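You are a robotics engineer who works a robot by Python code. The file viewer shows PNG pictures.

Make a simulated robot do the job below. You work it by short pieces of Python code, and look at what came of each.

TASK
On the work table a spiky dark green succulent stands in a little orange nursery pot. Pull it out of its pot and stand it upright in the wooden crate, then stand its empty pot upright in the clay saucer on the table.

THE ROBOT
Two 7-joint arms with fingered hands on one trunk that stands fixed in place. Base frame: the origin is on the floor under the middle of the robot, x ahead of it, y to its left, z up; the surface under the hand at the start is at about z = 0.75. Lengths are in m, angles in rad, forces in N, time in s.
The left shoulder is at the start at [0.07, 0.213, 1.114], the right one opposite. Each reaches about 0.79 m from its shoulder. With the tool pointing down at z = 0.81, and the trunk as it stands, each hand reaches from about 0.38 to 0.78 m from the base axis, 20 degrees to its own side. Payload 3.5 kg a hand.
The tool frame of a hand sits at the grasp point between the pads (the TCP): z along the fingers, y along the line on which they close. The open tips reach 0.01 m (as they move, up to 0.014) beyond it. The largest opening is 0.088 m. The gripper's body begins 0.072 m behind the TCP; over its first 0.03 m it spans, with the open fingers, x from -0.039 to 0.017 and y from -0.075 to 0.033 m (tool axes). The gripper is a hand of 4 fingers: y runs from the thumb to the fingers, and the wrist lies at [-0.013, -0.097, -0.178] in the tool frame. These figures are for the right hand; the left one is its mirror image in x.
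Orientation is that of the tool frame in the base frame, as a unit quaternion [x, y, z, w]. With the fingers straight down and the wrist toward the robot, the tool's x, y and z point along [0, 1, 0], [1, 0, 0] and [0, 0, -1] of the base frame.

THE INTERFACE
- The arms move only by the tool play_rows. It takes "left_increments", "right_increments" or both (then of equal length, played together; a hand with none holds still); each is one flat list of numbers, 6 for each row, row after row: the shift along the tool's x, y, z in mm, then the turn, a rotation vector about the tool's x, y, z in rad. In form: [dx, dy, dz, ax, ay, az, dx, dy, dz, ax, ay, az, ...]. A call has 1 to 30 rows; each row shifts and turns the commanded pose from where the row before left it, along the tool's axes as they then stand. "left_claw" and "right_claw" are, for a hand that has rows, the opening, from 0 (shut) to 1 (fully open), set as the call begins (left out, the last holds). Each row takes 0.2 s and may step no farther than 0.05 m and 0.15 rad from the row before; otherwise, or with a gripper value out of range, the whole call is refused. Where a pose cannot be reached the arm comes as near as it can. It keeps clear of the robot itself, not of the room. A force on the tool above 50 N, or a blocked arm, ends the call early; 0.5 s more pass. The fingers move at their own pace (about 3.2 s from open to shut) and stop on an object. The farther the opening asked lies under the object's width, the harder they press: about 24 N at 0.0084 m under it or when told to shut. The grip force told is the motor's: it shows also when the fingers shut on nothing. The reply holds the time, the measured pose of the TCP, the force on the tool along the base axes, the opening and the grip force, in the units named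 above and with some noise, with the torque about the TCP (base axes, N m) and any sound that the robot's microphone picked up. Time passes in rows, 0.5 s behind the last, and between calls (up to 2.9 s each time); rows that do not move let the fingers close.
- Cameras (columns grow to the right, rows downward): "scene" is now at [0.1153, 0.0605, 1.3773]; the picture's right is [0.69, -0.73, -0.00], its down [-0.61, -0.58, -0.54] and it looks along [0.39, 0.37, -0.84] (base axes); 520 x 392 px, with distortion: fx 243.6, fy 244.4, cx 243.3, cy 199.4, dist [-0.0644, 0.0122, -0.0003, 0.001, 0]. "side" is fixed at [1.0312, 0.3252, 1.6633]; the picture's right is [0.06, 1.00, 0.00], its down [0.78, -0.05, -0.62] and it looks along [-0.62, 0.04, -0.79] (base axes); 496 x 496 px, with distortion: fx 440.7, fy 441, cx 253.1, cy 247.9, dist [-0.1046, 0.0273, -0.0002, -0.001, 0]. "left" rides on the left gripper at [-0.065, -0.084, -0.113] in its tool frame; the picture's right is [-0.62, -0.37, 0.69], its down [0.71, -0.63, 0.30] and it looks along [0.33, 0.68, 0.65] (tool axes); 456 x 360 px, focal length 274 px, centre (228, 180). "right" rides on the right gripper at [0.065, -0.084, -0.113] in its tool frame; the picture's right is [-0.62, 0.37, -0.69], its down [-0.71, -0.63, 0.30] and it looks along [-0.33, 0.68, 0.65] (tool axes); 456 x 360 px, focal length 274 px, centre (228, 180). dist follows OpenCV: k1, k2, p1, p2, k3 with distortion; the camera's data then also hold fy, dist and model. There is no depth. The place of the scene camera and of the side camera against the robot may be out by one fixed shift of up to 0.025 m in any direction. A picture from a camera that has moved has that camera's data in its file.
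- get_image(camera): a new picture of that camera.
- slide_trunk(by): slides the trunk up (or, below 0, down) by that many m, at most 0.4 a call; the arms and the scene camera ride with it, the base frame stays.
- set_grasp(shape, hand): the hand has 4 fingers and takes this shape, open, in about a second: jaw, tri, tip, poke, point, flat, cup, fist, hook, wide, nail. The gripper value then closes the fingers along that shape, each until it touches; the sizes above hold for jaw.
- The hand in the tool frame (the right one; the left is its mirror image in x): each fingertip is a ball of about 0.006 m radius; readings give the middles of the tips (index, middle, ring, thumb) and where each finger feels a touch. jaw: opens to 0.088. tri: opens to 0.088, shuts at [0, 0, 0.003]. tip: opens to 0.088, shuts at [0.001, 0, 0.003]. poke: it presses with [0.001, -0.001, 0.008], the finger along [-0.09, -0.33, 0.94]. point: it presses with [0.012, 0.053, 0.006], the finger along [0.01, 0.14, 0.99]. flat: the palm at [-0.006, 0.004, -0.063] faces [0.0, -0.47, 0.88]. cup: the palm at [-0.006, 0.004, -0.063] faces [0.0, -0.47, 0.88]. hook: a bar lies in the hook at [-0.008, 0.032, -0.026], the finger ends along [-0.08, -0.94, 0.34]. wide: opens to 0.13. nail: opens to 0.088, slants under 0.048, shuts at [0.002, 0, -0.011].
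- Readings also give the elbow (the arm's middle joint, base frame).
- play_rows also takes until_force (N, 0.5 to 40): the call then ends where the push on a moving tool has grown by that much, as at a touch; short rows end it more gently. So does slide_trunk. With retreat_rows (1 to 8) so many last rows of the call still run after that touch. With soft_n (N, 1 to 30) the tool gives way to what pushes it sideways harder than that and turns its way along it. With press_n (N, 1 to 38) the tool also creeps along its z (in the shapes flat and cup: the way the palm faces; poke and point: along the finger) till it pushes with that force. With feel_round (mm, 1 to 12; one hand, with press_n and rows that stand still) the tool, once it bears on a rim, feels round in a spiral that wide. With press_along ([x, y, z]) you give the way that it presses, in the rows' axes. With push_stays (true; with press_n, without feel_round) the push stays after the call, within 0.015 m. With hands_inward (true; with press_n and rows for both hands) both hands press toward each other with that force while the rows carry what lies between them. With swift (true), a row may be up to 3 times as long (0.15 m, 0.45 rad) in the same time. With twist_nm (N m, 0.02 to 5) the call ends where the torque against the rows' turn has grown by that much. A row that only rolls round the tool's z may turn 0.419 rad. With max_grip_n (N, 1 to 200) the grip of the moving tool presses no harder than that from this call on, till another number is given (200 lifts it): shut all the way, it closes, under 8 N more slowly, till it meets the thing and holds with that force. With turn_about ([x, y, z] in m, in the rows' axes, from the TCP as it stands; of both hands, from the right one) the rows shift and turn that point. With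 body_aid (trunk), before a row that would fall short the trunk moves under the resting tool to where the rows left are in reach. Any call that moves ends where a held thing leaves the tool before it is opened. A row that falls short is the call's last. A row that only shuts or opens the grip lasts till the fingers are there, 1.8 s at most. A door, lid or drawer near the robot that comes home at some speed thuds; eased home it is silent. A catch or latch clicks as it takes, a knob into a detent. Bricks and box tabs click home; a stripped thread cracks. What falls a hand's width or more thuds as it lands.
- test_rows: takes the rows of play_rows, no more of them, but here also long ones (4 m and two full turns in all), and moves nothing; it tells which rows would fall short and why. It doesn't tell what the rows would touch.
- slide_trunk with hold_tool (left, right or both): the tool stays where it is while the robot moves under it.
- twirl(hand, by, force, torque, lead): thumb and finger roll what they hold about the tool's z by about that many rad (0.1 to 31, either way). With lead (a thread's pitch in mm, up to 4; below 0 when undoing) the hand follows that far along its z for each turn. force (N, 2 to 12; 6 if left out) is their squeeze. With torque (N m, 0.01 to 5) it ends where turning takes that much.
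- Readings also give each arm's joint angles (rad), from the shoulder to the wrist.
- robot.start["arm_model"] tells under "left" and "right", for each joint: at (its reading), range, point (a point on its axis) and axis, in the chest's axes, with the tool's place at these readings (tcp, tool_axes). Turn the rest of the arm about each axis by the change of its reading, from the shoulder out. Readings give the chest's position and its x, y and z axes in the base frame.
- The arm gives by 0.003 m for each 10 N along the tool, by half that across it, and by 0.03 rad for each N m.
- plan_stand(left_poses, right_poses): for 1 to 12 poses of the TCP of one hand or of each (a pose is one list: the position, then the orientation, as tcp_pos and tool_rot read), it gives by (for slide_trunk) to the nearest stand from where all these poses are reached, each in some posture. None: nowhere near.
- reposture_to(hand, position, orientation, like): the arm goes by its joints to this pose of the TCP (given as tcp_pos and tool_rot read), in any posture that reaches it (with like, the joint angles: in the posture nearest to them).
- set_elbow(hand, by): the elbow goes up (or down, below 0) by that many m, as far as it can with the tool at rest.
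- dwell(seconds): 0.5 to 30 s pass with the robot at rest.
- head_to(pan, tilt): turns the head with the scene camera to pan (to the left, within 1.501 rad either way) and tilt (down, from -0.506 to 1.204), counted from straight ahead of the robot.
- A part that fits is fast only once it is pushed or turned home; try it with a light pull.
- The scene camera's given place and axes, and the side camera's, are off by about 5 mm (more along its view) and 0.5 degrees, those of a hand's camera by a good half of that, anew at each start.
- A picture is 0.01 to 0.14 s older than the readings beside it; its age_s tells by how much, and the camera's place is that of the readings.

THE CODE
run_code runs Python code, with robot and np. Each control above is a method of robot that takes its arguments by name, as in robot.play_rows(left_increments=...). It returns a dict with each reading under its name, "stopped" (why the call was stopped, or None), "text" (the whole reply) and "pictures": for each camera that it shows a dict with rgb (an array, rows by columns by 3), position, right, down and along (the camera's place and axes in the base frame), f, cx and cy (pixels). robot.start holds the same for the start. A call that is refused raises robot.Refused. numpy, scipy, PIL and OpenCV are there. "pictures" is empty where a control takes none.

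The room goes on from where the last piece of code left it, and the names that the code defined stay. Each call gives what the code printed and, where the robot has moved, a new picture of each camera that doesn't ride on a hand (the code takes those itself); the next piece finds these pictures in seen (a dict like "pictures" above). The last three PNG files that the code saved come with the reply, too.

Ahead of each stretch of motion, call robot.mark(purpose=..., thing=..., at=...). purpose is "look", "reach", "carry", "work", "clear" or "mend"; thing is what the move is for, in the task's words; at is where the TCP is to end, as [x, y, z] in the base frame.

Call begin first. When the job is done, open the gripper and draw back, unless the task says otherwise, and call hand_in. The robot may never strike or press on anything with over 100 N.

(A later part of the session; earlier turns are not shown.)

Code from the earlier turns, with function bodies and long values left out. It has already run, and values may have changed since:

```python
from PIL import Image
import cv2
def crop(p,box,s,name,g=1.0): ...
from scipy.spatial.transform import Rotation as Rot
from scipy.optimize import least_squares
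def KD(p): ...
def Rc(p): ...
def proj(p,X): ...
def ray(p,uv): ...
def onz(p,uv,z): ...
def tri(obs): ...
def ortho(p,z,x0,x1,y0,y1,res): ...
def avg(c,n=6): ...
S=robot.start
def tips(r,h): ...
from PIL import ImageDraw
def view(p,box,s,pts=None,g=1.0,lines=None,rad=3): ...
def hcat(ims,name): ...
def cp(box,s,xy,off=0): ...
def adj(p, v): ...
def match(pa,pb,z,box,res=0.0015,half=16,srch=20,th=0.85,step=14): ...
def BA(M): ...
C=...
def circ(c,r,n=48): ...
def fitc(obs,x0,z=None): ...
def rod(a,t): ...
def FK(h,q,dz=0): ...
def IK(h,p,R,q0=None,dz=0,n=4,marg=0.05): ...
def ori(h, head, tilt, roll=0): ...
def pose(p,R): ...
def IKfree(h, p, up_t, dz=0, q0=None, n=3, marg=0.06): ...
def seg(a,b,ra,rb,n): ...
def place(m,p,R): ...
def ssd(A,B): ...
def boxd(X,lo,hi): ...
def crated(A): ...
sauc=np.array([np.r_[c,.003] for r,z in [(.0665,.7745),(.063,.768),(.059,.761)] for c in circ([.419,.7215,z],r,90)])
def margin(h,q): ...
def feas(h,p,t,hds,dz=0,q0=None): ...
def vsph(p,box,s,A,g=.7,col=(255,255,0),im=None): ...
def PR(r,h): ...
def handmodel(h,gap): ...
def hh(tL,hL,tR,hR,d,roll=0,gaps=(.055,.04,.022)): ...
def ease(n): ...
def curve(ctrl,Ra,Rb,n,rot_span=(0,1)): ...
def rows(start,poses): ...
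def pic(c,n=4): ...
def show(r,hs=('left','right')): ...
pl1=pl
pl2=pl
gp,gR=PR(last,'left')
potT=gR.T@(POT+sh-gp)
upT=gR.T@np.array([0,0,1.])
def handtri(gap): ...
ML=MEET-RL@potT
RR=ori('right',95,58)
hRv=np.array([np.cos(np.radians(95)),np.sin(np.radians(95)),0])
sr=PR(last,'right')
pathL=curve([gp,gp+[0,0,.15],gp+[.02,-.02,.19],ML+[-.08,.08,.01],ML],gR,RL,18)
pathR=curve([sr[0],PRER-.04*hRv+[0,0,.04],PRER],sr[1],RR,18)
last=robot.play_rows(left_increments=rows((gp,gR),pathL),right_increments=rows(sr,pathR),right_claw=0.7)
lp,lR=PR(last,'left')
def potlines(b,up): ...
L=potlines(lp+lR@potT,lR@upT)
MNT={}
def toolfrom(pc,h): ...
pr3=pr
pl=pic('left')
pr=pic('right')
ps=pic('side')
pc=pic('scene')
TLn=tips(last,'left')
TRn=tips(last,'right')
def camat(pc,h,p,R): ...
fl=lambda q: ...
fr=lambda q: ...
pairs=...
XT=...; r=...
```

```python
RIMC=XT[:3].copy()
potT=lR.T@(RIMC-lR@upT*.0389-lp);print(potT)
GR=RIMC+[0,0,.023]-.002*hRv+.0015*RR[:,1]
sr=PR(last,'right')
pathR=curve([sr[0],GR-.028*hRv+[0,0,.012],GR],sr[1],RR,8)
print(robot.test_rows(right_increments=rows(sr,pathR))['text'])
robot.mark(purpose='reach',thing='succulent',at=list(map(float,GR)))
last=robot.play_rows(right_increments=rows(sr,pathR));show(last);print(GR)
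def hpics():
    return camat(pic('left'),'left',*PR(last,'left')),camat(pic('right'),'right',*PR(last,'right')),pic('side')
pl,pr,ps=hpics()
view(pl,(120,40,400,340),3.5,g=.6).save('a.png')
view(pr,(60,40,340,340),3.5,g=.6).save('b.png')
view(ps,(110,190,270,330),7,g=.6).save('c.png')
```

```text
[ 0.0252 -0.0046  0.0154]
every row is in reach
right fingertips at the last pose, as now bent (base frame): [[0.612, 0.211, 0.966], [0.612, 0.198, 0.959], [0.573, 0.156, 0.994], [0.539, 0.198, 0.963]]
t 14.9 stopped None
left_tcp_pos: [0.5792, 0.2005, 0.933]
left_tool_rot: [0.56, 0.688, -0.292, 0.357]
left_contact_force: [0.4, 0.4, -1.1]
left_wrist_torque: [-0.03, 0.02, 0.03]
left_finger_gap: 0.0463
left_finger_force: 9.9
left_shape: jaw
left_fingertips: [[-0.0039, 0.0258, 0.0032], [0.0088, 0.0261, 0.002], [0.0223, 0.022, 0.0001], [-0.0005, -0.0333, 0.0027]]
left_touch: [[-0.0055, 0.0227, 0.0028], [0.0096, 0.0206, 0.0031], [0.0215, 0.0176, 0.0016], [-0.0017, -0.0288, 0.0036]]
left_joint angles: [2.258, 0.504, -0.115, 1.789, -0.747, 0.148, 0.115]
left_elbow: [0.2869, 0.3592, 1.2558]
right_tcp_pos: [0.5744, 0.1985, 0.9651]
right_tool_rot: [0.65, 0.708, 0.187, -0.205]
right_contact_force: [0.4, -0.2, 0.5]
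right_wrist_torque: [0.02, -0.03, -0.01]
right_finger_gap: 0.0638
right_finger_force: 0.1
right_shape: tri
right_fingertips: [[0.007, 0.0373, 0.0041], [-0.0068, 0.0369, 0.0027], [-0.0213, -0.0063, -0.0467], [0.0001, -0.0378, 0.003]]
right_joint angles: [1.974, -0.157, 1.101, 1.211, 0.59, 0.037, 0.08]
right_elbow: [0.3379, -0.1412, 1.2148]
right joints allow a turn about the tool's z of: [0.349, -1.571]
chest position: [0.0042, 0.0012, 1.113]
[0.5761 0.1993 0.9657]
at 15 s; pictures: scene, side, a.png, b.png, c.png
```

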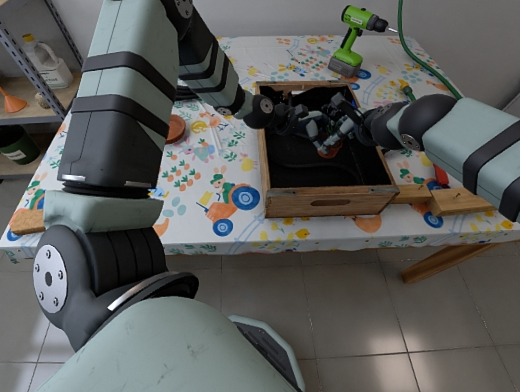

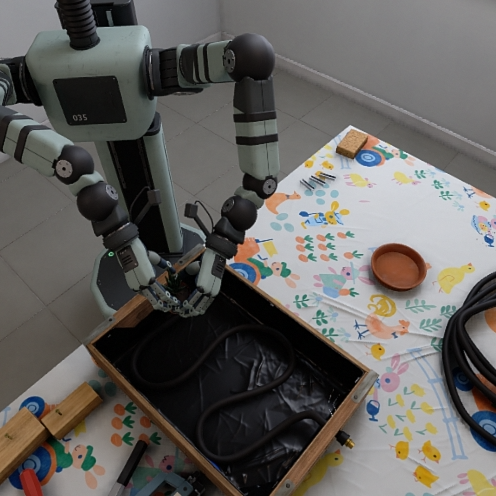

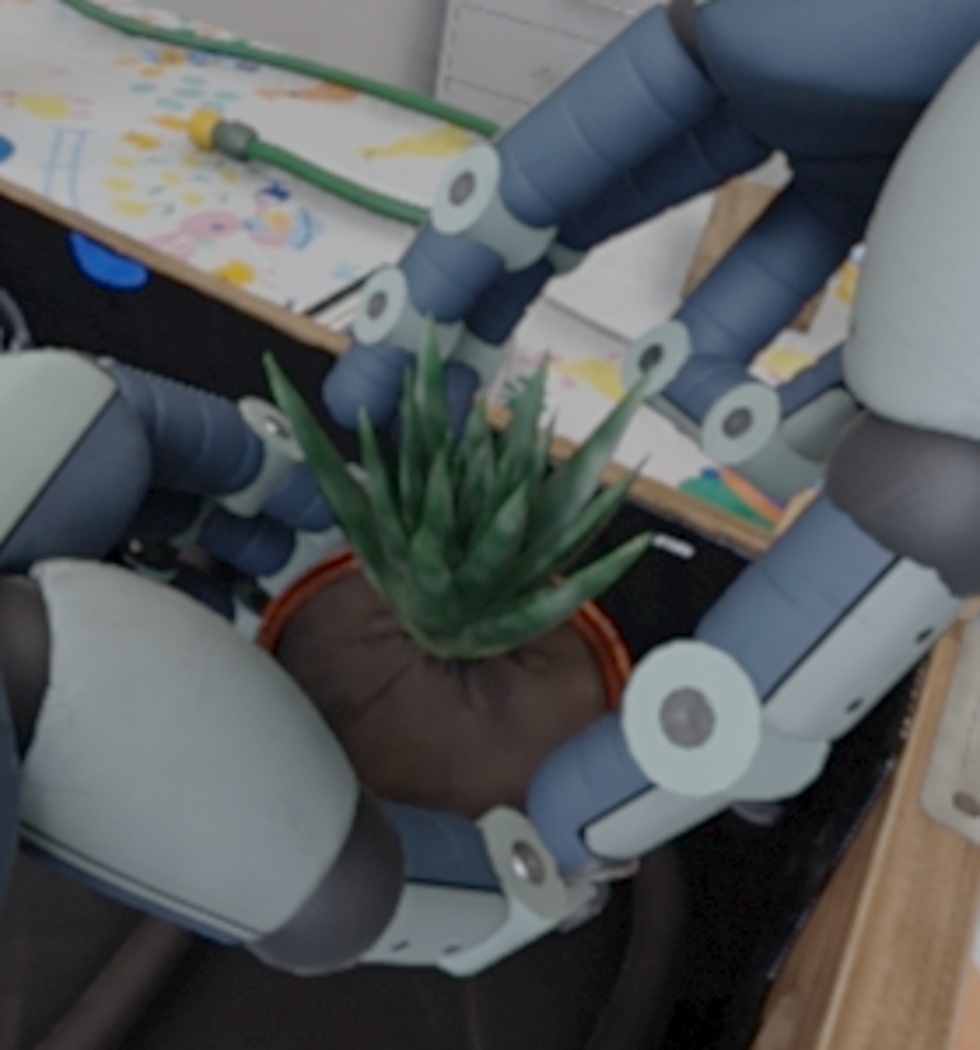

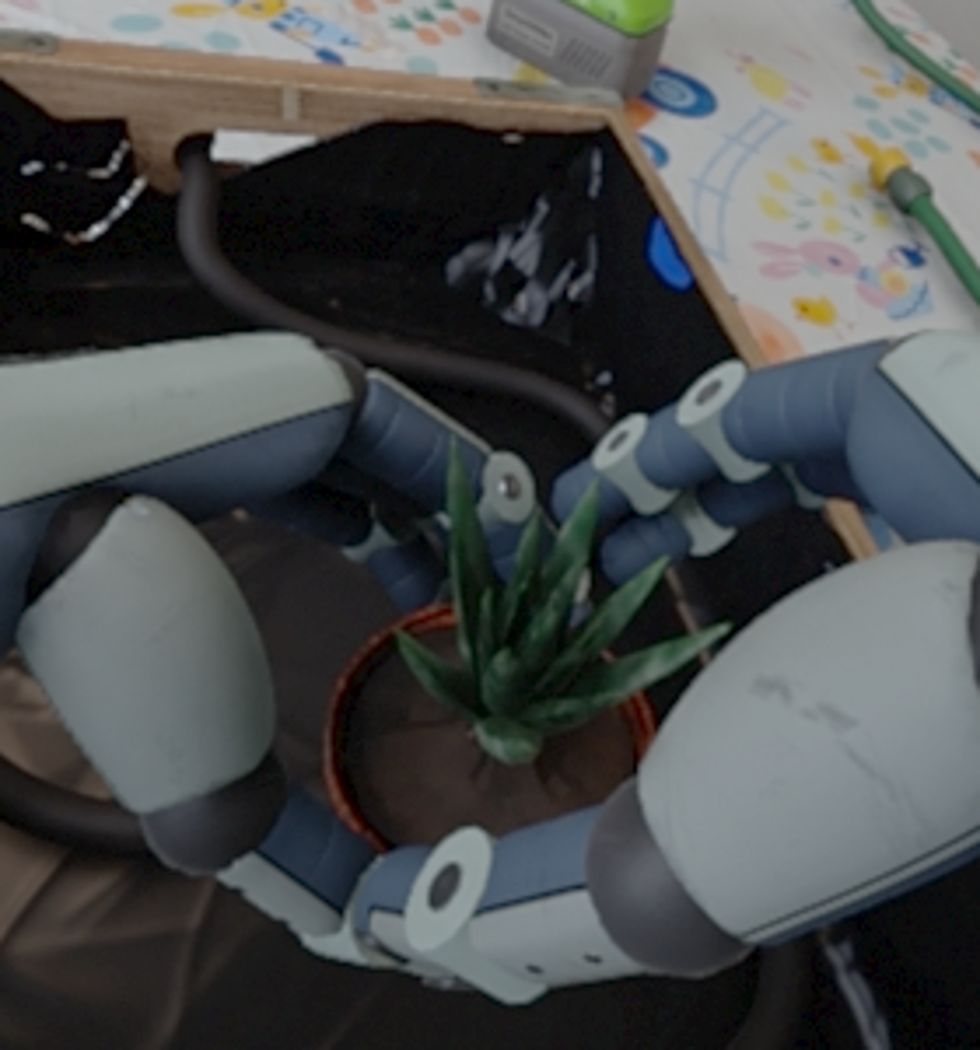

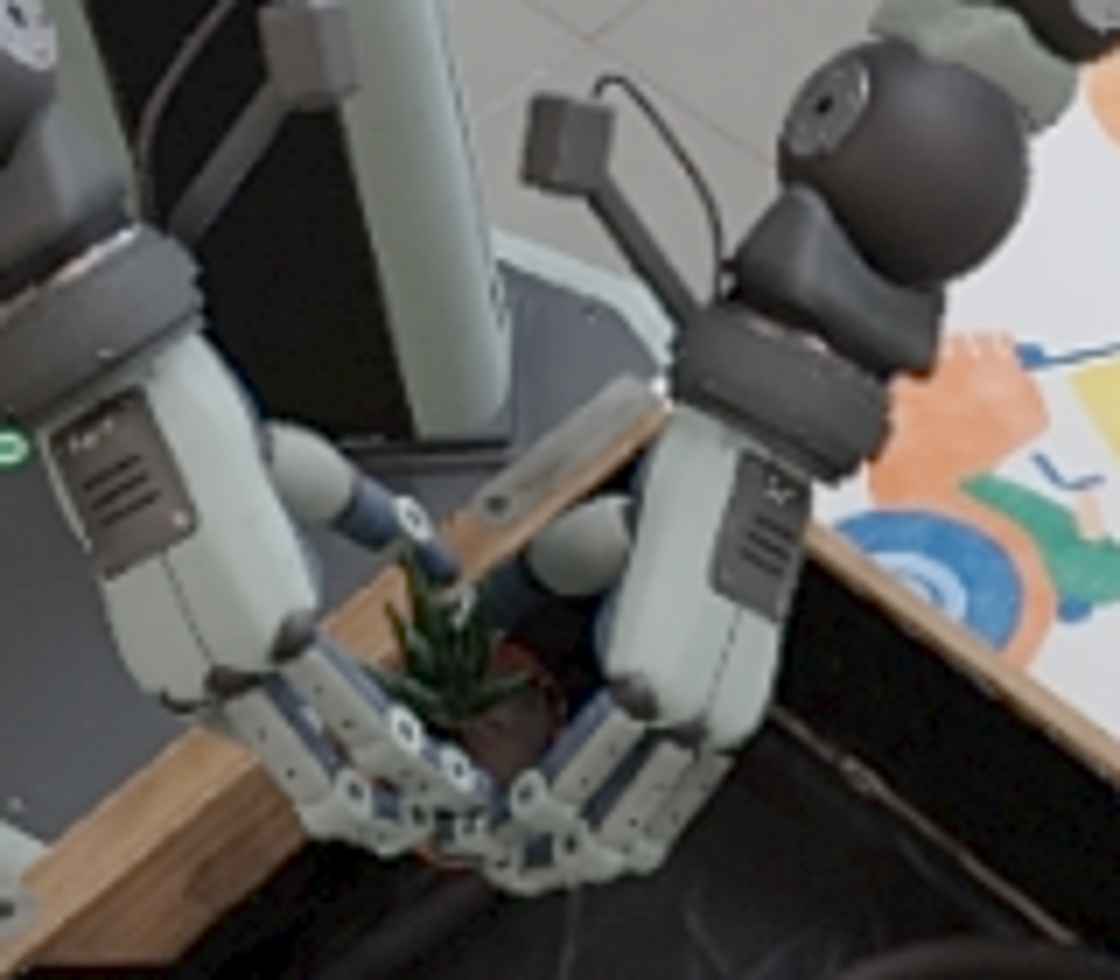

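```python
pl4,pr4=pl,pr;last4=last
last=robot.play_rows(right_increments=[0]*6,right_claw=0.0,max_grip_n=9);show(last)
pl,pr,ps=hpics()
view(pl,(120,40,400,340),3.5,g=.6).save('a.png')
view(pr,(60,40,340,340),3.5,g=.6).save('b.png')
```

```text
t 17.6 stopped None
left_tcp_pos: [0.579, 0.2006, 0.9332]
left_tool_rot: [0.56, 0.688, -0.292, 0.357]
left_contact_force: [-0.7, 0.3, -0.1]
left_mean force: [-0.17, -0.02, -0.22]
left_wrist_torque: [0.0, -0.05, 0.03]
left_finger_gap: 0.0463
left_finger_force: 9.9
left_shape: jaw
left_fingertips: [[-0.0048, 0.0262, 0.0027], [0.0088, 0.0261, 0.002], [0.0223, 0.022, 0.0001], [-0.0005, -0.0333, 0.0027]]
left_touch: [[-0.0055, 0.0228, 0.0029], [0.0089, 0.021, 0.003], [0.0214, 0.0177, 0.002], [0.0001, -0.0294, 0.0029]]
left_joint angles: [2.258, 0.504, -0.115, 1.789, -0.747, 0.148, 0.113]
left_elbow: [0.2869, 0.3592, 1.2558]
right_tcp_pos: [0.5744, 0.1985, 0.965]
right_tool_rot: [0.65, 0.708, 0.186, -0.204]
right_contact_force: [1.5, -0.6, -0.6]
right_mean force: [0.4, 0.0, 0.17]
right_wrist_torque: [0.01, -0.03, -0.01]
right_finger_gap: 0.0148
right_finger_force: 8.9
right_shape: tri
right_fingertips: [[0.0069, 0.0123, 0.0036], [-0.007, 0.0077, 0.0027], [-0.0216, -0.0061, -0.0495], [-0.0012, -0.0154, 0.0023]]
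right_touch: [[0.0076, 0.0097, 0.002], [-0.006, 0.0037, 0.0027], -, [0.0009, -0.011, 0.0009]]
right_joint angles: [1.974, -0.157, 1.1, 1.211, 0.588, 0.038, 0.08]
right_elbow: [0.3379, -0.1412, 1.2148]
right joints allow a turn about the tool's z of: [0.349, -1.571]
chest position: [0.0042, 0.0012, 1.113]
at 18 s; pictures: scene, side, a.png, b.png
```

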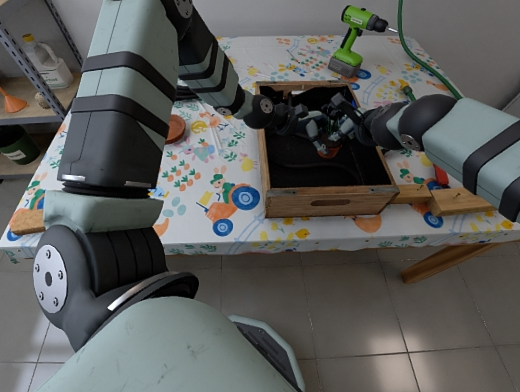

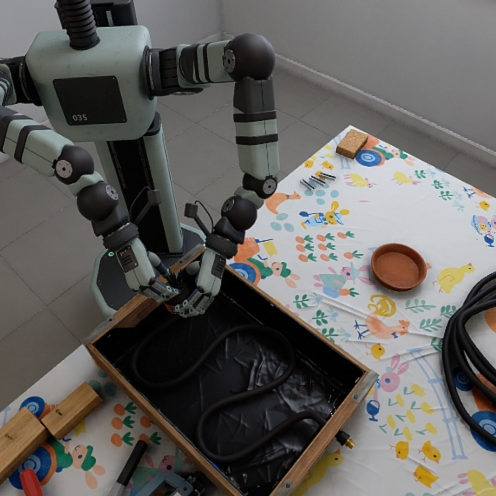

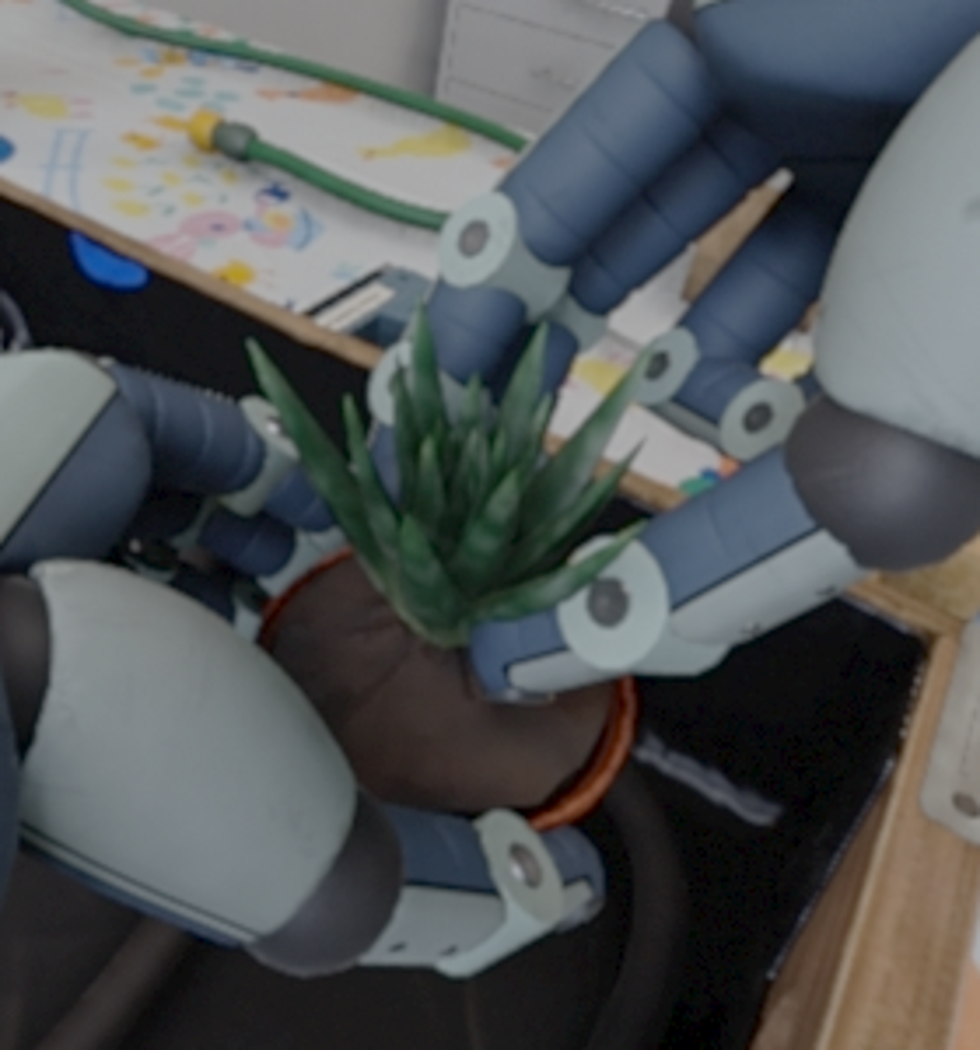

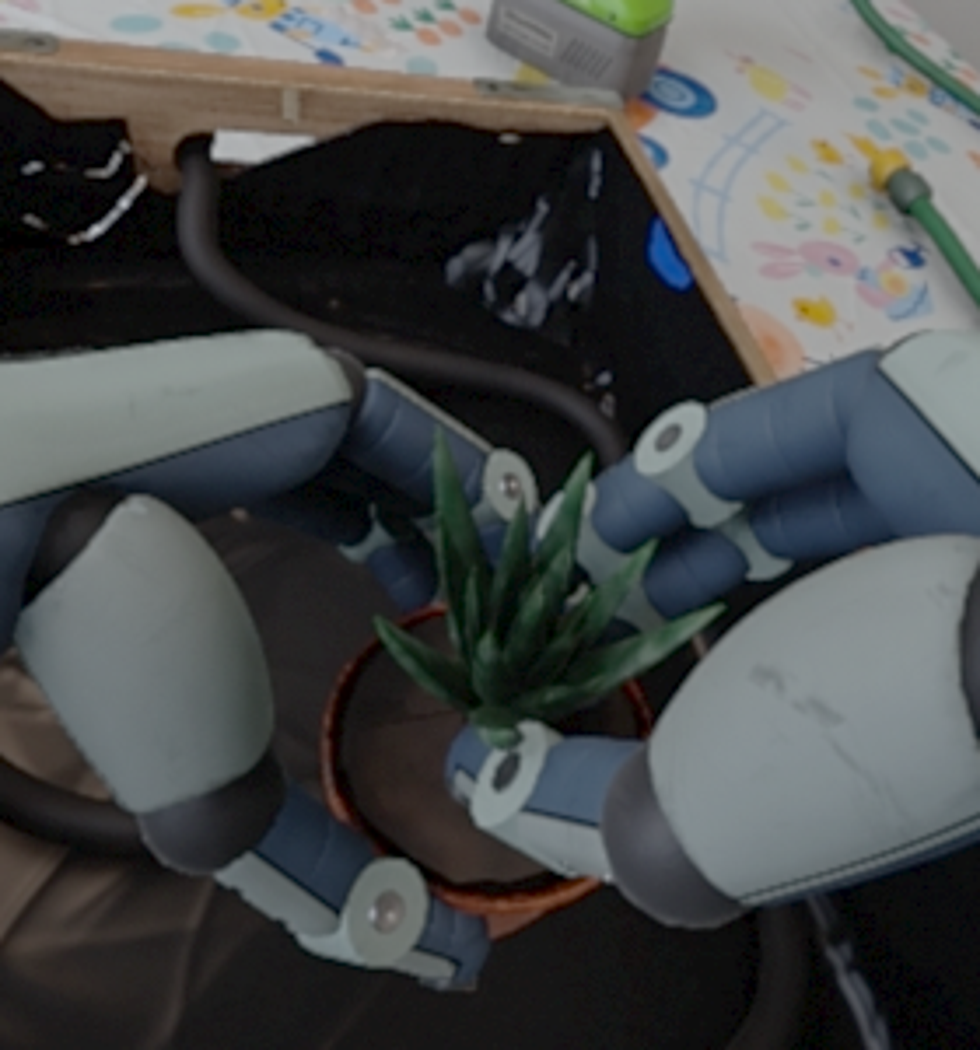

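```python
pl5,pr5=pl,pr;last5=last
sr=PR(last,'right');UP=sr[0]+[0,0,.058]
robot.mark(purpose='work',thing='succulent',at=list(map(float,UP)))
last=robot.play_rows(right_increments=rows(sr,curve([sr[0],UP],sr[1],sr[1],10)),until_force=10);show(last)
pl,pr,ps=hpics();pc=pic('scene')
view(pl,(120,0,420,340),3.5,g=.6).save('a.png')
view(pr,(60,40,340,360),3.5,g=.6).save('b.png')
hcat([view(ps,(110,210,230,330),7,g=.6),view(pc,(290,75,400,175),8,g=.6)],'c.png')
```

```text
t 20.5 stopped None
left_tcp_pos: [0.5791, 0.2004, 0.9332]
left_tool_rot: [0.56, 0.688, -0.292, 0.357]
left_contact_force: [0.6, -0.3, 0.5]
left_wrist_torque: [0.06, -0.01, 0.01]
left_finger_gap: 0.0463
left_finger_force: 9.5
left_shape: jaw
left_fingertips: [[-0.0048, 0.0262, 0.0027], [0.0089, 0.0251, 0.003], [0.0223, 0.022, 0.0001], [-0.0005, -0.0333, 0.0027]]
left_touch: [[-0.005, 0.0227, 0.0029], [0.0087, 0.0214, 0.003], [0.0211, 0.0183, 0.0016], [-0.001, -0.0293, 0.0027]]
left_joint angles: [2.258, 0.504, -0.115, 1.789, -0.747, 0.148, 0.115]
left_elbow: [0.2869, 0.3592, 1.2558]
right_tcp_pos: [0.5764, 0.1991, 1.0231]
right_tool_rot: [0.649, 0.709, 0.187, -0.203]
right_contact_force: [-0.5, -0.5, 0.1]
right_wrist_torque: [-0.02, -0.02, 0.01]
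right_finger_gap: 0.0128
right_finger_force: 8.8
right_shape: tri
right_fingertips: [[0.0069, 0.0123, 0.0036], [-0.0081, 0.006, 0.0036], [-0.0209, -0.0034, -0.0553], [0.0011, -0.0147, 0.0022]]
right_touch: [[0.0087, 0.0103, 0.0025], [-0.0042, 0.0047, 0.003], -, [0.0029, -0.0109, 0.0007]]
right_joint angles: [2.079, -0.157, 1.143, 1.168, 0.649, -0.079, 0.093]
right_elbow: [0.328, -0.1391, 1.2426]
right joints allow a turn about the tool's z of: [0.349, -1.571]
chest position: [0.0041, 0.0011, 1.113]
at 21 s; pictures: scene, side, a.png, b.png, c.png
```

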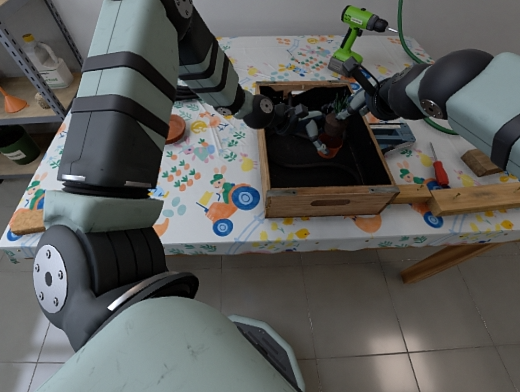

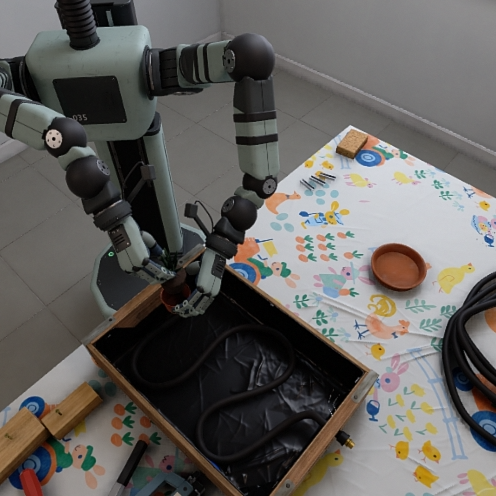

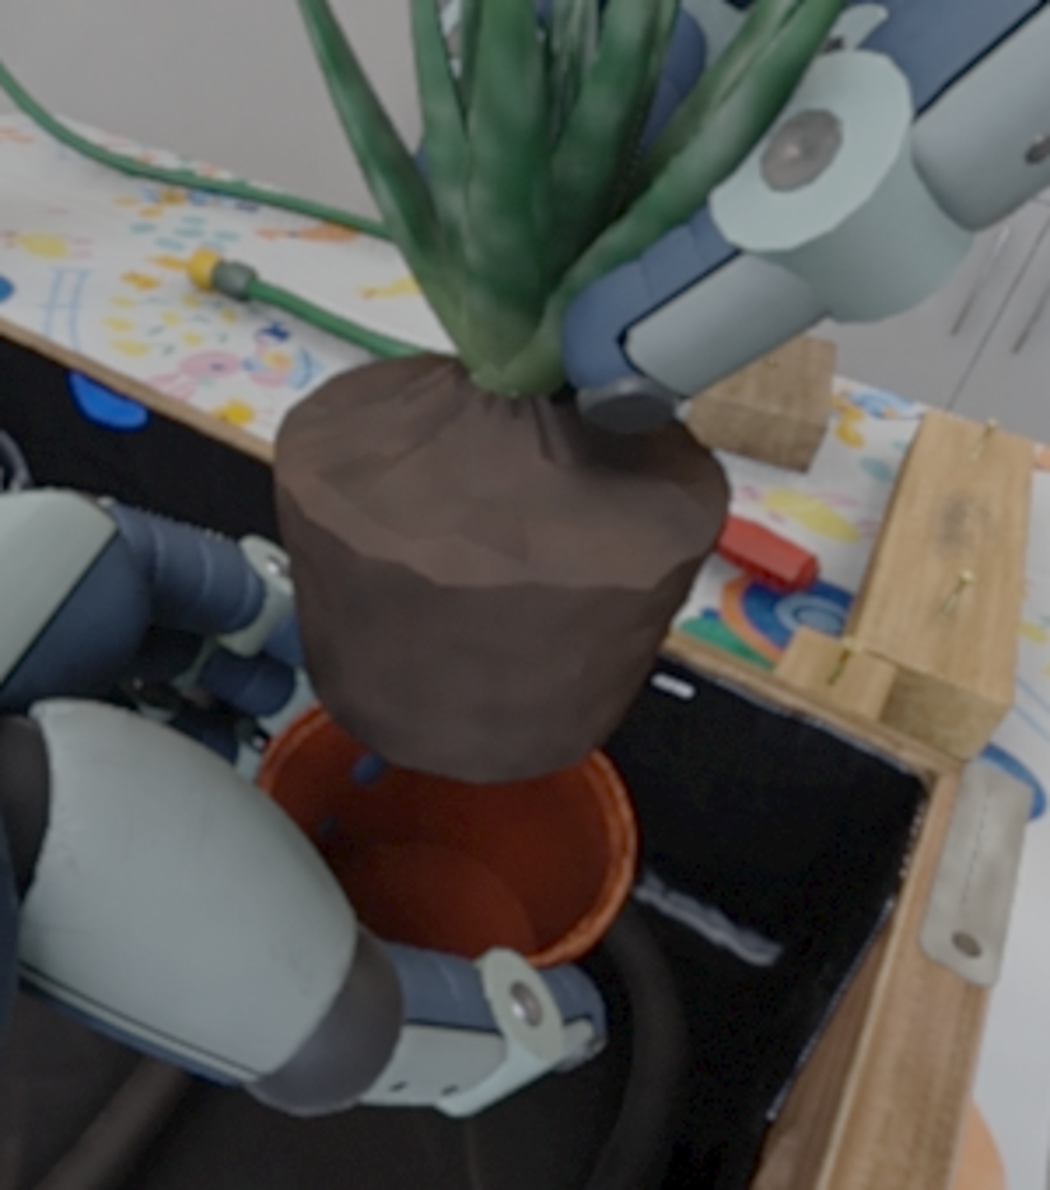

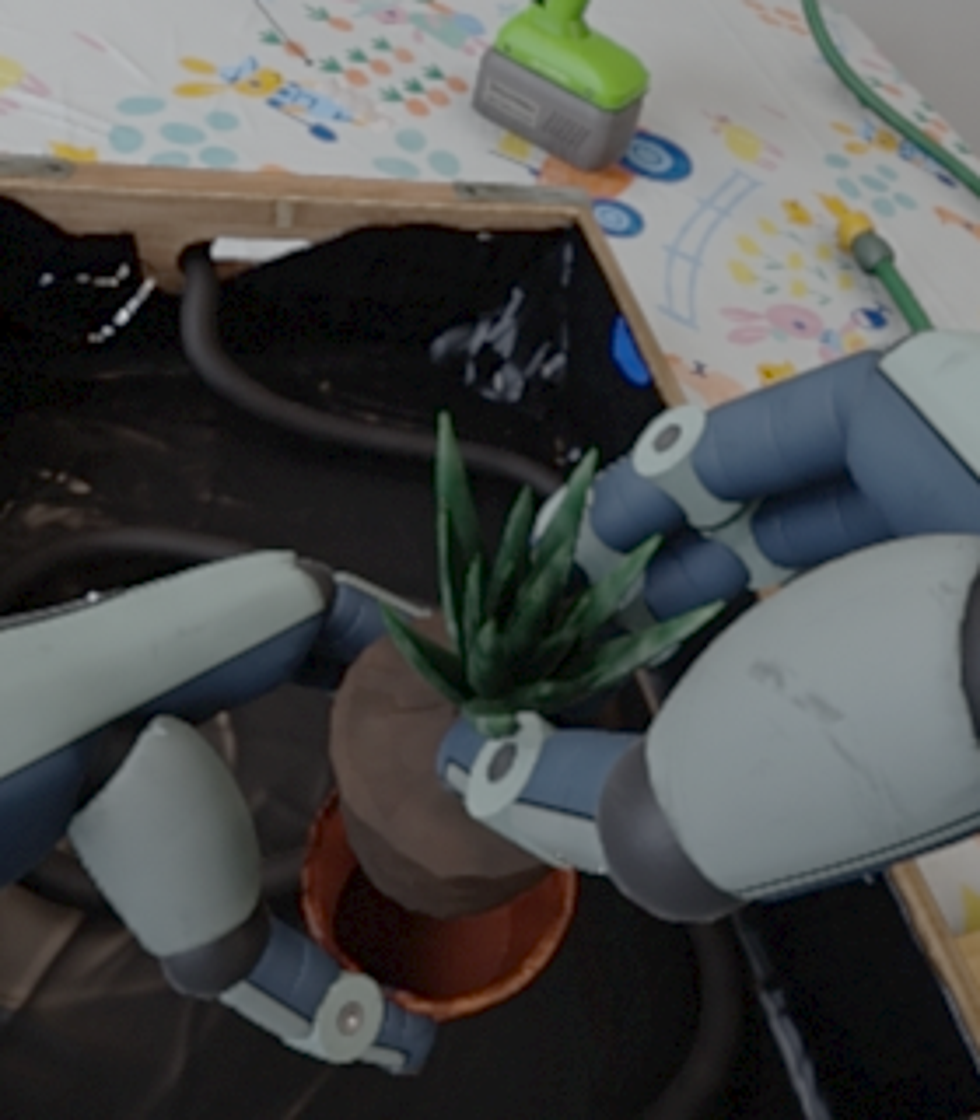

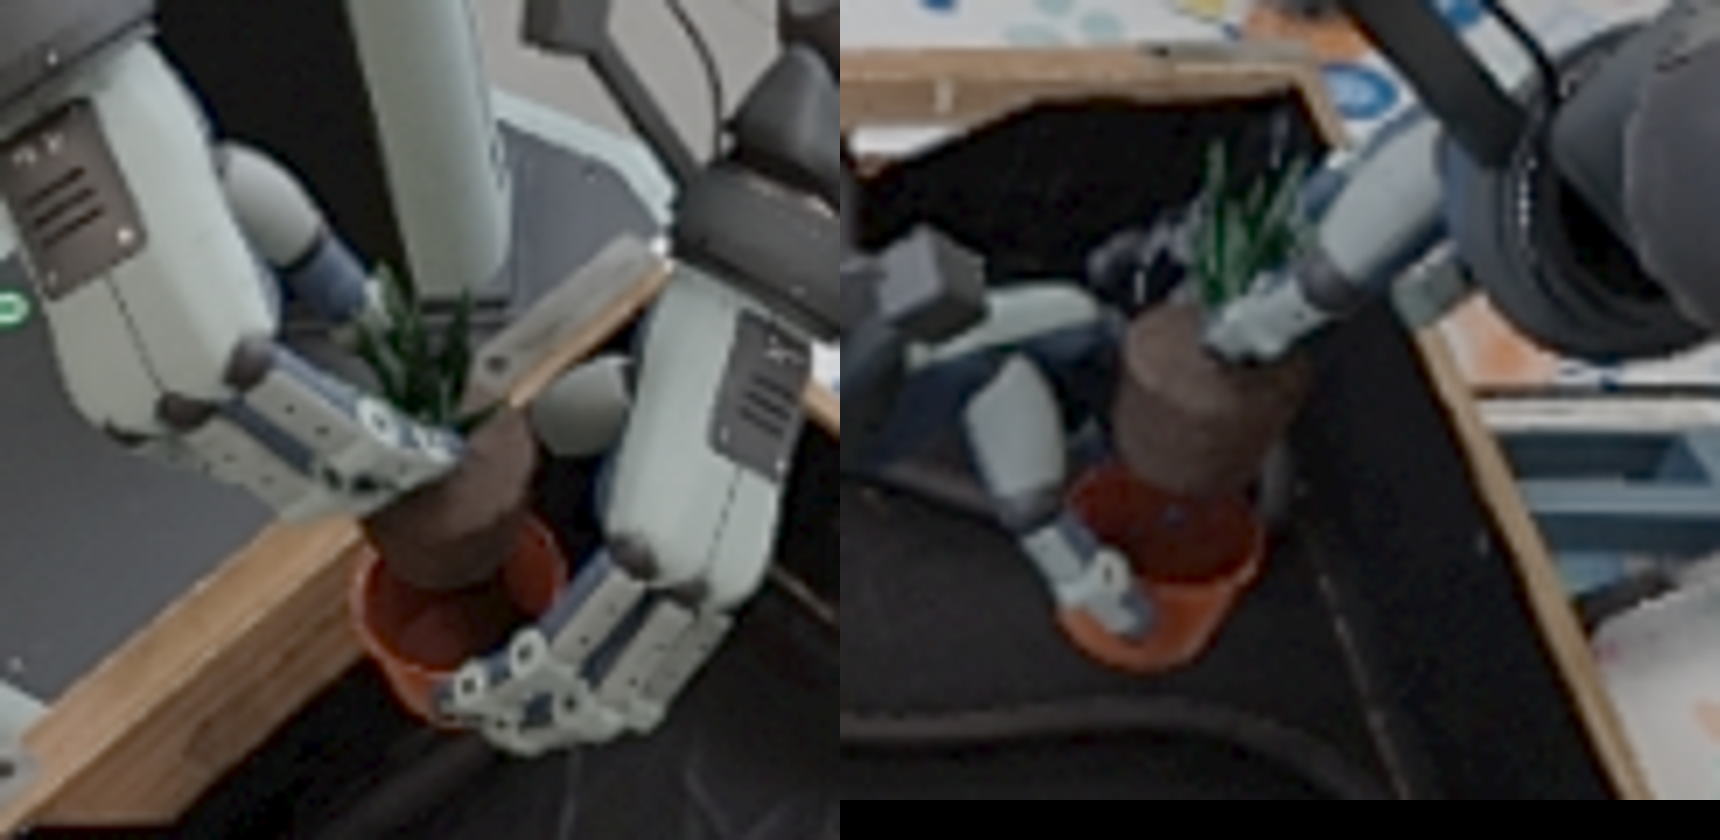

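```python
pl6,pr6,ps6,pc6,last6=pl,pr,ps,pc,last
top=[(pl,cp((120,0),3.5,q),1) for q in [(276,470),(290,410),(350,368),(690,425),(728,490),(715,545),(650,588),(540,585),(440,583),(350,545),(300,505)]]+[(pr,cp((60,40),3.5,q),1) for q in [(331,740),(345,680),(385,635),(350,810),(410,865),(470,878),(530,872)]]+[(ps,cp((110,210),7,q),.3) for q in [(535,460),(515,505),(470,538),(420,545),(370,525)]]
bot=[(pl,cp((120,0),3.5,q),1) for q in [(330,715),(390,762),(490,782),(570,768),(612,735)]]+[(pr,cp((60,40),3.5,q),1) for q in [(400,900),(450,917),(500,905)]]+[(ps,cp((110,210),7,q),.3) for q in [(400,575),(445,590),(490,575),(520,535)]]
def fitfr(top,bot,x0):
    def res(v):
        n=np.array([v[3],v[4],1]);n/=np.linalg.norm(n);o=[]
        for ob,c,r in [(top,v[:3]+n*v[5],v[6]),(bot,v[:3],v[7])]:
            for p,uv,w in ob:
                d=ray(p,uv);X=p['position']+d*((c-p['position'])@n)/(d@n);o.append(w*(np.linalg.norm(X-c)-r))
        return np.r_[o,.3*(v[5]-x0[5]),.3*(v[7]-x0[7])]
    s=least_squares(res,x0,x_scale=[.01]*3+[.3,.3]+[.01]*3);return s.x,(s.fun*1000).round(1)
fx,r=fitfr(top,bot,[.575,.2,.965,0,0,.032,.025,.019]);print(fx,r)
# second estimate, from the leaf tips
f4=lambda q:cp((60,40),3.5,q);g4=lambda q:cp((120,40),3.5,q)
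a3=camat(pr3,'right',np.array([.5785,.1545,1.0141]),Rot.from_quat([0.649,0.709,0.188,-0.202]).as_matrix())
T3=[tri([(pl4,g4(l)),(pr4,f4(r4)),(a3,fr(r3))]) for l,r4,r3 in [((266,350),(452,435),(357,212)),((431,315),(597,483),(551,254)),((547,355),(668,556),(618,385)),((653,366),(733,622),(694,462)),((418,528),(397,630),(215,477))]]
print([t[1] for t in T3]);T3=np.array([t[0] for t in T3])
neck=onz(pl4,g4((465,657)),RIMC[2]+.005)
now=[f4(q) for q in [(443,410),(596,448),(659,536),(726,601),(383,608)]]
def res(v):
    Q=Rot.from_rotvec(v[3:]).as_matrix();T=lambda X:(X-RIMC)@Q.T+RIMC+v[:3]
    return np.r_[(proj(pr,T(T3))-now).ravel(),.5*(proj(pl,T(neck))[0]-cp((120,0),3.5,(515,397)))]
s=least_squares(res,[0,0,.058,0,0,0]);print(s.x,s.fun.round(1),'up',Rot.from_rotvec(s.x[3:]).apply([0,0,1]))
# floor map
ims=[]
for p in [C['side'],a3]:
    a=ortho(p,0.765,0.45,.75,0.05,0.35,0.0004); a=(255*(a/255.)**.45).astype(np.uint8)
    im=Image.fromarray(a);d=ImageDraw.Draw(im)
    for gx in np.arange(.45,.75,.05):
        d.line([(0,(.75-gx)/.0004),(im.width,(.75-gx)/.0004)],fill=(0,160,160));d.text((2,(.75-gx)/.0004-12),'x%.2f'%gx,fill=(255,0,0))
    for gy in np.arange(.1,.35,.05):
        d.line([((.35-gy)/.0004,0),((.35-gy)/.0004,im.height)],fill=(0,160,160));d.text(((.35-gy)/.0004+2,2),'y%.2f'%gy,fill=(255,0,0))
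    ims.append(im)
hcat(ims,'a.png')
```

```text
[0.5732 0.2031 0.9728 0.0157 0.0279 0.0302 0.025  0.0205] [-0.  -0.4  0.5  0.  -1.2 -0.7  0.4 -1.5  0.5  0.1 -0.1  0.  -0.2 -0.4
  0.7  1.   0.4  0.4  0.1  0.3  0.6  0.6  0.3 -0.2  0.  -0.4 -0.1 -0.2
  0.2  0.6  0.1  0.1  0.4  0.1 -0.4 -0.5  0.4]
[[array([1.1, 1.4]), array([ 0. , -0.7]), array([-0.2, -0.6])], [array([0.4, 0.8]), array([-0.2, -2.8]), array([0.2, 1.6])], [array([1.5, 0.2]), array([-2.2,  0.2]), array([ 1.1, -0.8])], [array([1.1, 0.3]), array([-1.5, -1.3]), array([0.7, 0.3])], [array([1.8, 1.9]), array([-0.8, -1.8]), array([ 0.5, -0.2])]]
[ 0.0048  0.0033  0.0612  0.0197 -0.0685  0.0046] [ 0.8 -0.7 -0.8  0.4 -0.4  0.2 -0.4 -0.2  0.4  0.3  0.5 -0.3] up [-0.0684 -0.0198  0.9975]
at 21 s; pictures: a.png
```

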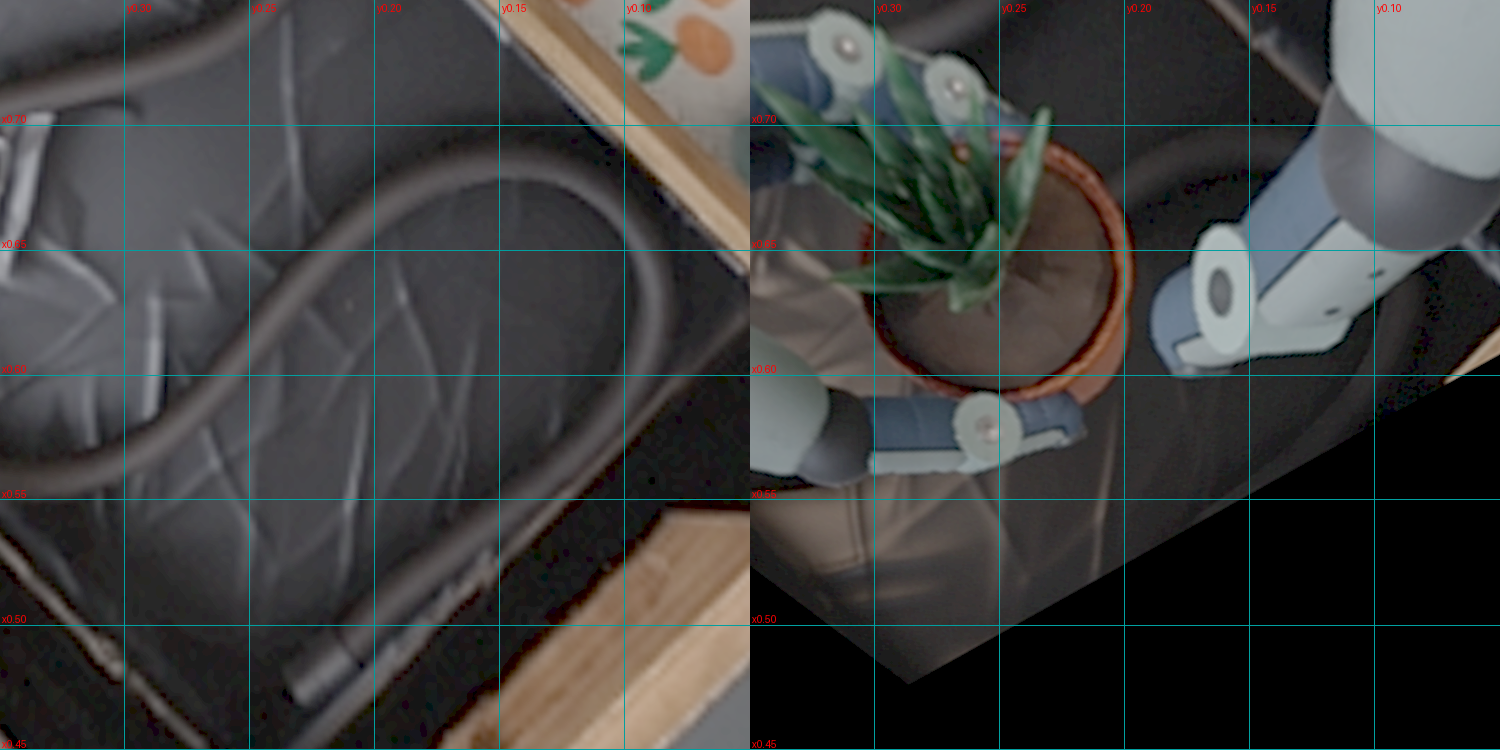

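```python
sr=PR(last,'right');sl=PR(last,'left')
ballT=sr[1].T@(fx[:3]-[0,0,.001]-sr[0]);n=np.array([fx[3]*.3,fx[4]*.6,1]);n/=np.linalg.norm(n);bupT=sr[1].T@n
def level(R,upt): return Rot.align_vectors([[0,0,1]],[R@upt])[0].as_matrix()@R
RS=level(ori('right',104,58),bupT);SPOT=np.array([.602,.196,.762])
SET=SPOT-RS@ballT;print(SET,crated(place(handtri(.05),SET-[0,0,.004],RS)))
RP=level(ori('left',-20,35),upT);hP=np.array([np.cos(np.radians(-20)),np.sin(np.radians(-20)),0])
SP=np.array([.4187,.7215,.757])+.005*hP-.002*RP[:,1]
PS=SP-RP@potT;HOV=PS+[0,0,.07];print(PS,ssd(place(handmodel('left',.064),PS,RP),sauc))
N=22
pathL=curve([sl[0],sl[0]+[-.03,.2,0],HOV+[0,-.1,.11],HOV],sl[1],RP,N,rot_span=(.1,1))
PRES=SET+[0,0,.016]
pathR=[sr]*5+curve([sr[0],sr[0]+[.02,-.005,-.04],PRES+[0,0,.08],PRES],sr[1],RS,N-5)
for (p,R),(p2,R2) in zip(pathL,pathR):
    A=np.vstack([place(handmodel('left',.05),p,R),np.r_[p+R@potT+[0,0,.02],.032]]);B=np.vstack([place(handtri(.015),p2,R2),np.r_[p2+R2@ballT+[0,0,.018],.028]])
    print(p,p2,round(crated(A),3),round(crated(B),3),round(ssd(A,B),3))
print(robot.test_rows(left_increments=rows(sl,pathL+[(PS-[0,0,.006],RP)]),right_increments=rows(sr,pathR+[(SET-[0,0,.01],RS)]))['text'])
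print(np.linalg.norm(np.array(rows(sl,pathL)).reshape(-1,6)[:,:3],axis=1).max())
```

```text
[0.6057 0.1916 0.8132] 0.004226235048811949
[0.4259 0.7216 0.7865] 0.0037982097723048428
[0.5778 0.2089 0.9332] [0.5764 0.1991 1.0231] 0.069 0.118 0.006
[0.5756 0.2215 0.9333] [0.5764 0.1991 1.0231] 0.075 0.118 0.009
[0.5724 0.2382 0.9335] [0.5764 0.1991 1.0231] 0.084 0.118 0.015
[0.568  0.2586 0.934 ] [0.5764 0.1991 1.0231] 0.08 0.118 0.027
[0.5623 0.2824 0.9346] [0.5764 0.1991 1.0231] 0.063 0.118 0.044
[0.5552 0.3092 0.9354] [0.5782 0.1987 1.0194] 0.047 0.116 0.065
[0.5467 0.3386 0.9363] [0.5808 0.198  1.0133] 0.034 0.111 0.091
[0.5368 0.37   0.9371] [0.584  0.1972 1.0049] 0.031 0.106 0.121
[0.5258 0.4029 0.9378] [0.5874 0.1963 0.9943] 0.036 0.099 0.154
[0.5139 0.4368 0.9379] [0.5908 0.1955 0.9818] 0.053 0.091 0.19
[0.5014 0.4711 0.9373] [0.594  0.1947 0.9676] 0.077 0.083 0.227
[0.4887 0.5053 0.9357] [0.5968 0.1939 0.9522] 0.104 0.076 0.265
[0.4762 0.5388 0.9327] [0.5993 0.1933 0.9361] 0.133 0.07 0.302
[0.4644 0.5711 0.9282] [0.6012 0.1928 0.9196] 0.161 0.066 0.338
[0.4537 0.6016 0.9218] [0.6028 0.1924 0.9033] 0.187 0.065 0.371
[0.4445 0.6296 0.9137] [0.6039 0.1921 0.8877] 0.211 0.066 0.402
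[0.4372 0.6545 0.904 ] [0.6047 0.1919 0.8732] 0.232 0.063 0.428
[0.4319 0.6758 0.8931] [0.6052 0.1917 0.8602] 0.249 0.051 0.45
[0.4285 0.6931 0.8819] [0.6055 0.1917 0.849 ] 0.263 0.041 0.467
[0.4267 0.7063 0.8714] [0.6056 0.1916 0.84  ] 0.274 0.033 0.48
[0.426  0.7157 0.8627] [0.6057 0.1916 0.8334] 0.281 0.027 0.488
[0.4259 0.7216 0.8565] [0.6057 0.1916 0.8292] 0.285 0.023 0.492
every row is in reach
left fingertips at the last pose, as now bent (base frame): [[0.436, 0.745, 0.787], [0.428, 0.747, 0.775], [0.417, 0.747, 0.765], [0.413, 0.69, 0.782]]
right fingertips at the last pose, as now bent (base frame): [[0.615, 0.204, 0.804], [0.612, 0.189, 0.796], [0.612, 0.145, 0.838], [0.589, 0.19, 0.802]]
36.529042781634935
at 21 s; pictures: scene, side
```

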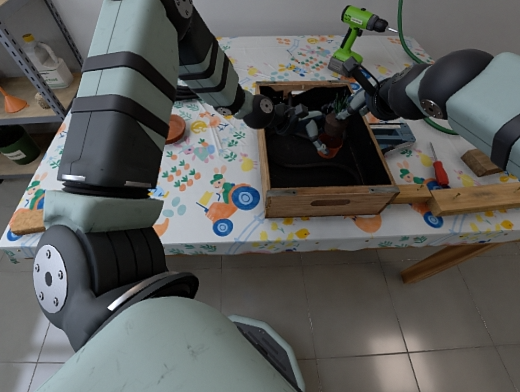

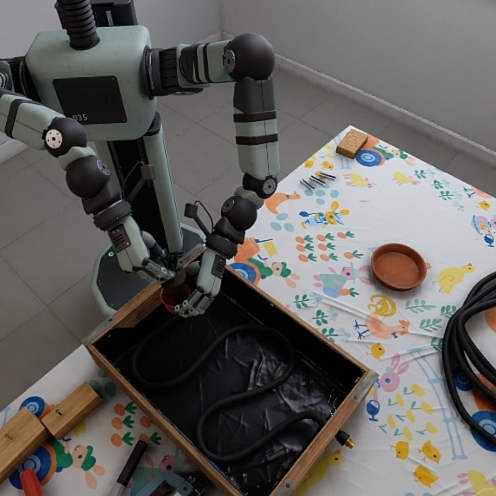

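```python
n=np.array([-.025,-.008,1]);n/=np.linalg.norm(n);bupT=sr[1].T@n
for sp in [(.602,.196),(.605,.203),(.59,.215)]:
  for hd in [104,112,118,124]:
    RS=level(ori('right',hd,58),bupT);SET=np.array([*sp,.762])-RS@ballT
    t=robot.test_rows(right_increments=rows(sr,[(SET,RS),(SET-[0,0,.008],RS)]))['text'].split('\n')[0]
    print(sp,hd,round(crated(place(handtri(.05),SET-[0,0,.004],RS)),4),t[:150])
# floor height from wrinkles seen by two cameras
for z in [.754,.758,.762,.766,.770]:
    o=[]
    for p in [C['side'],a3]:
        a=ortho(p,z,0.51,.555,0.195,0.27,0.0004).astype(np.float32).mean(2);a=cv2.GaussianBlur(a,(0,0),3)-cv2.GaussianBlur(a,(0,0),12);o.append(a.ravel())
    print(z,np.corrcoef(*o)[0,1])
```

```text
(0.602, 0.196) 104 0.0089 every row is in reach
(0.602, 0.196) 112 0.0113 every row is in reach
(0.602, 0.196) 118 0.0142 every row is in reach
(0.602, 0.196) 124 0.018 right hand would fall short: row 1, 2 (row 1: joint 2 at its end (1 is at the shoulder); short by 0.013 m and 0.035 rad; the last pose is in reach wit
(0.605, 0.203) 104 0.0115 every row is in reach
(0.605, 0.203) 112 0.0147 every row is in reach
(0.605, 0.203) 118 0.0182 right hand would fall short: row 1, 2 (row 1: joint 2 at its end (1 is at the shoulder); short by 0.006 m and 0.017 rad; the last pose is in reach wit
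(0.605, 0.203) 124 0.0226 right hand would fall short: row 1, 2 (row 1: joint 2 at its end (1 is at the shoulder); short by 0.022 m and 0.052 rad; the last pose is in reach wit
(0.59, 0.215) 104 0.0106 every row is in reach
(0.59, 0.215) 112 0.0136 every row is in reach
(0.59, 0.215) 118 0.0169 every row is in reach
(0.59, 0.215) 124 0.0212 right hand would fall short: row 1, 2 (row 1: joint 2 at its end (1 is at the shoulder); short by 0.014 m and 0.035 rad; the last pose is in reach wit
0.754 -0.014342465284688407
0.758 0.4899891071355469
0.762 0.8429357567065465
0.766 0.680999857072487
0.77 0.21673079064226333
at 21 s; pictures: scene, side
```

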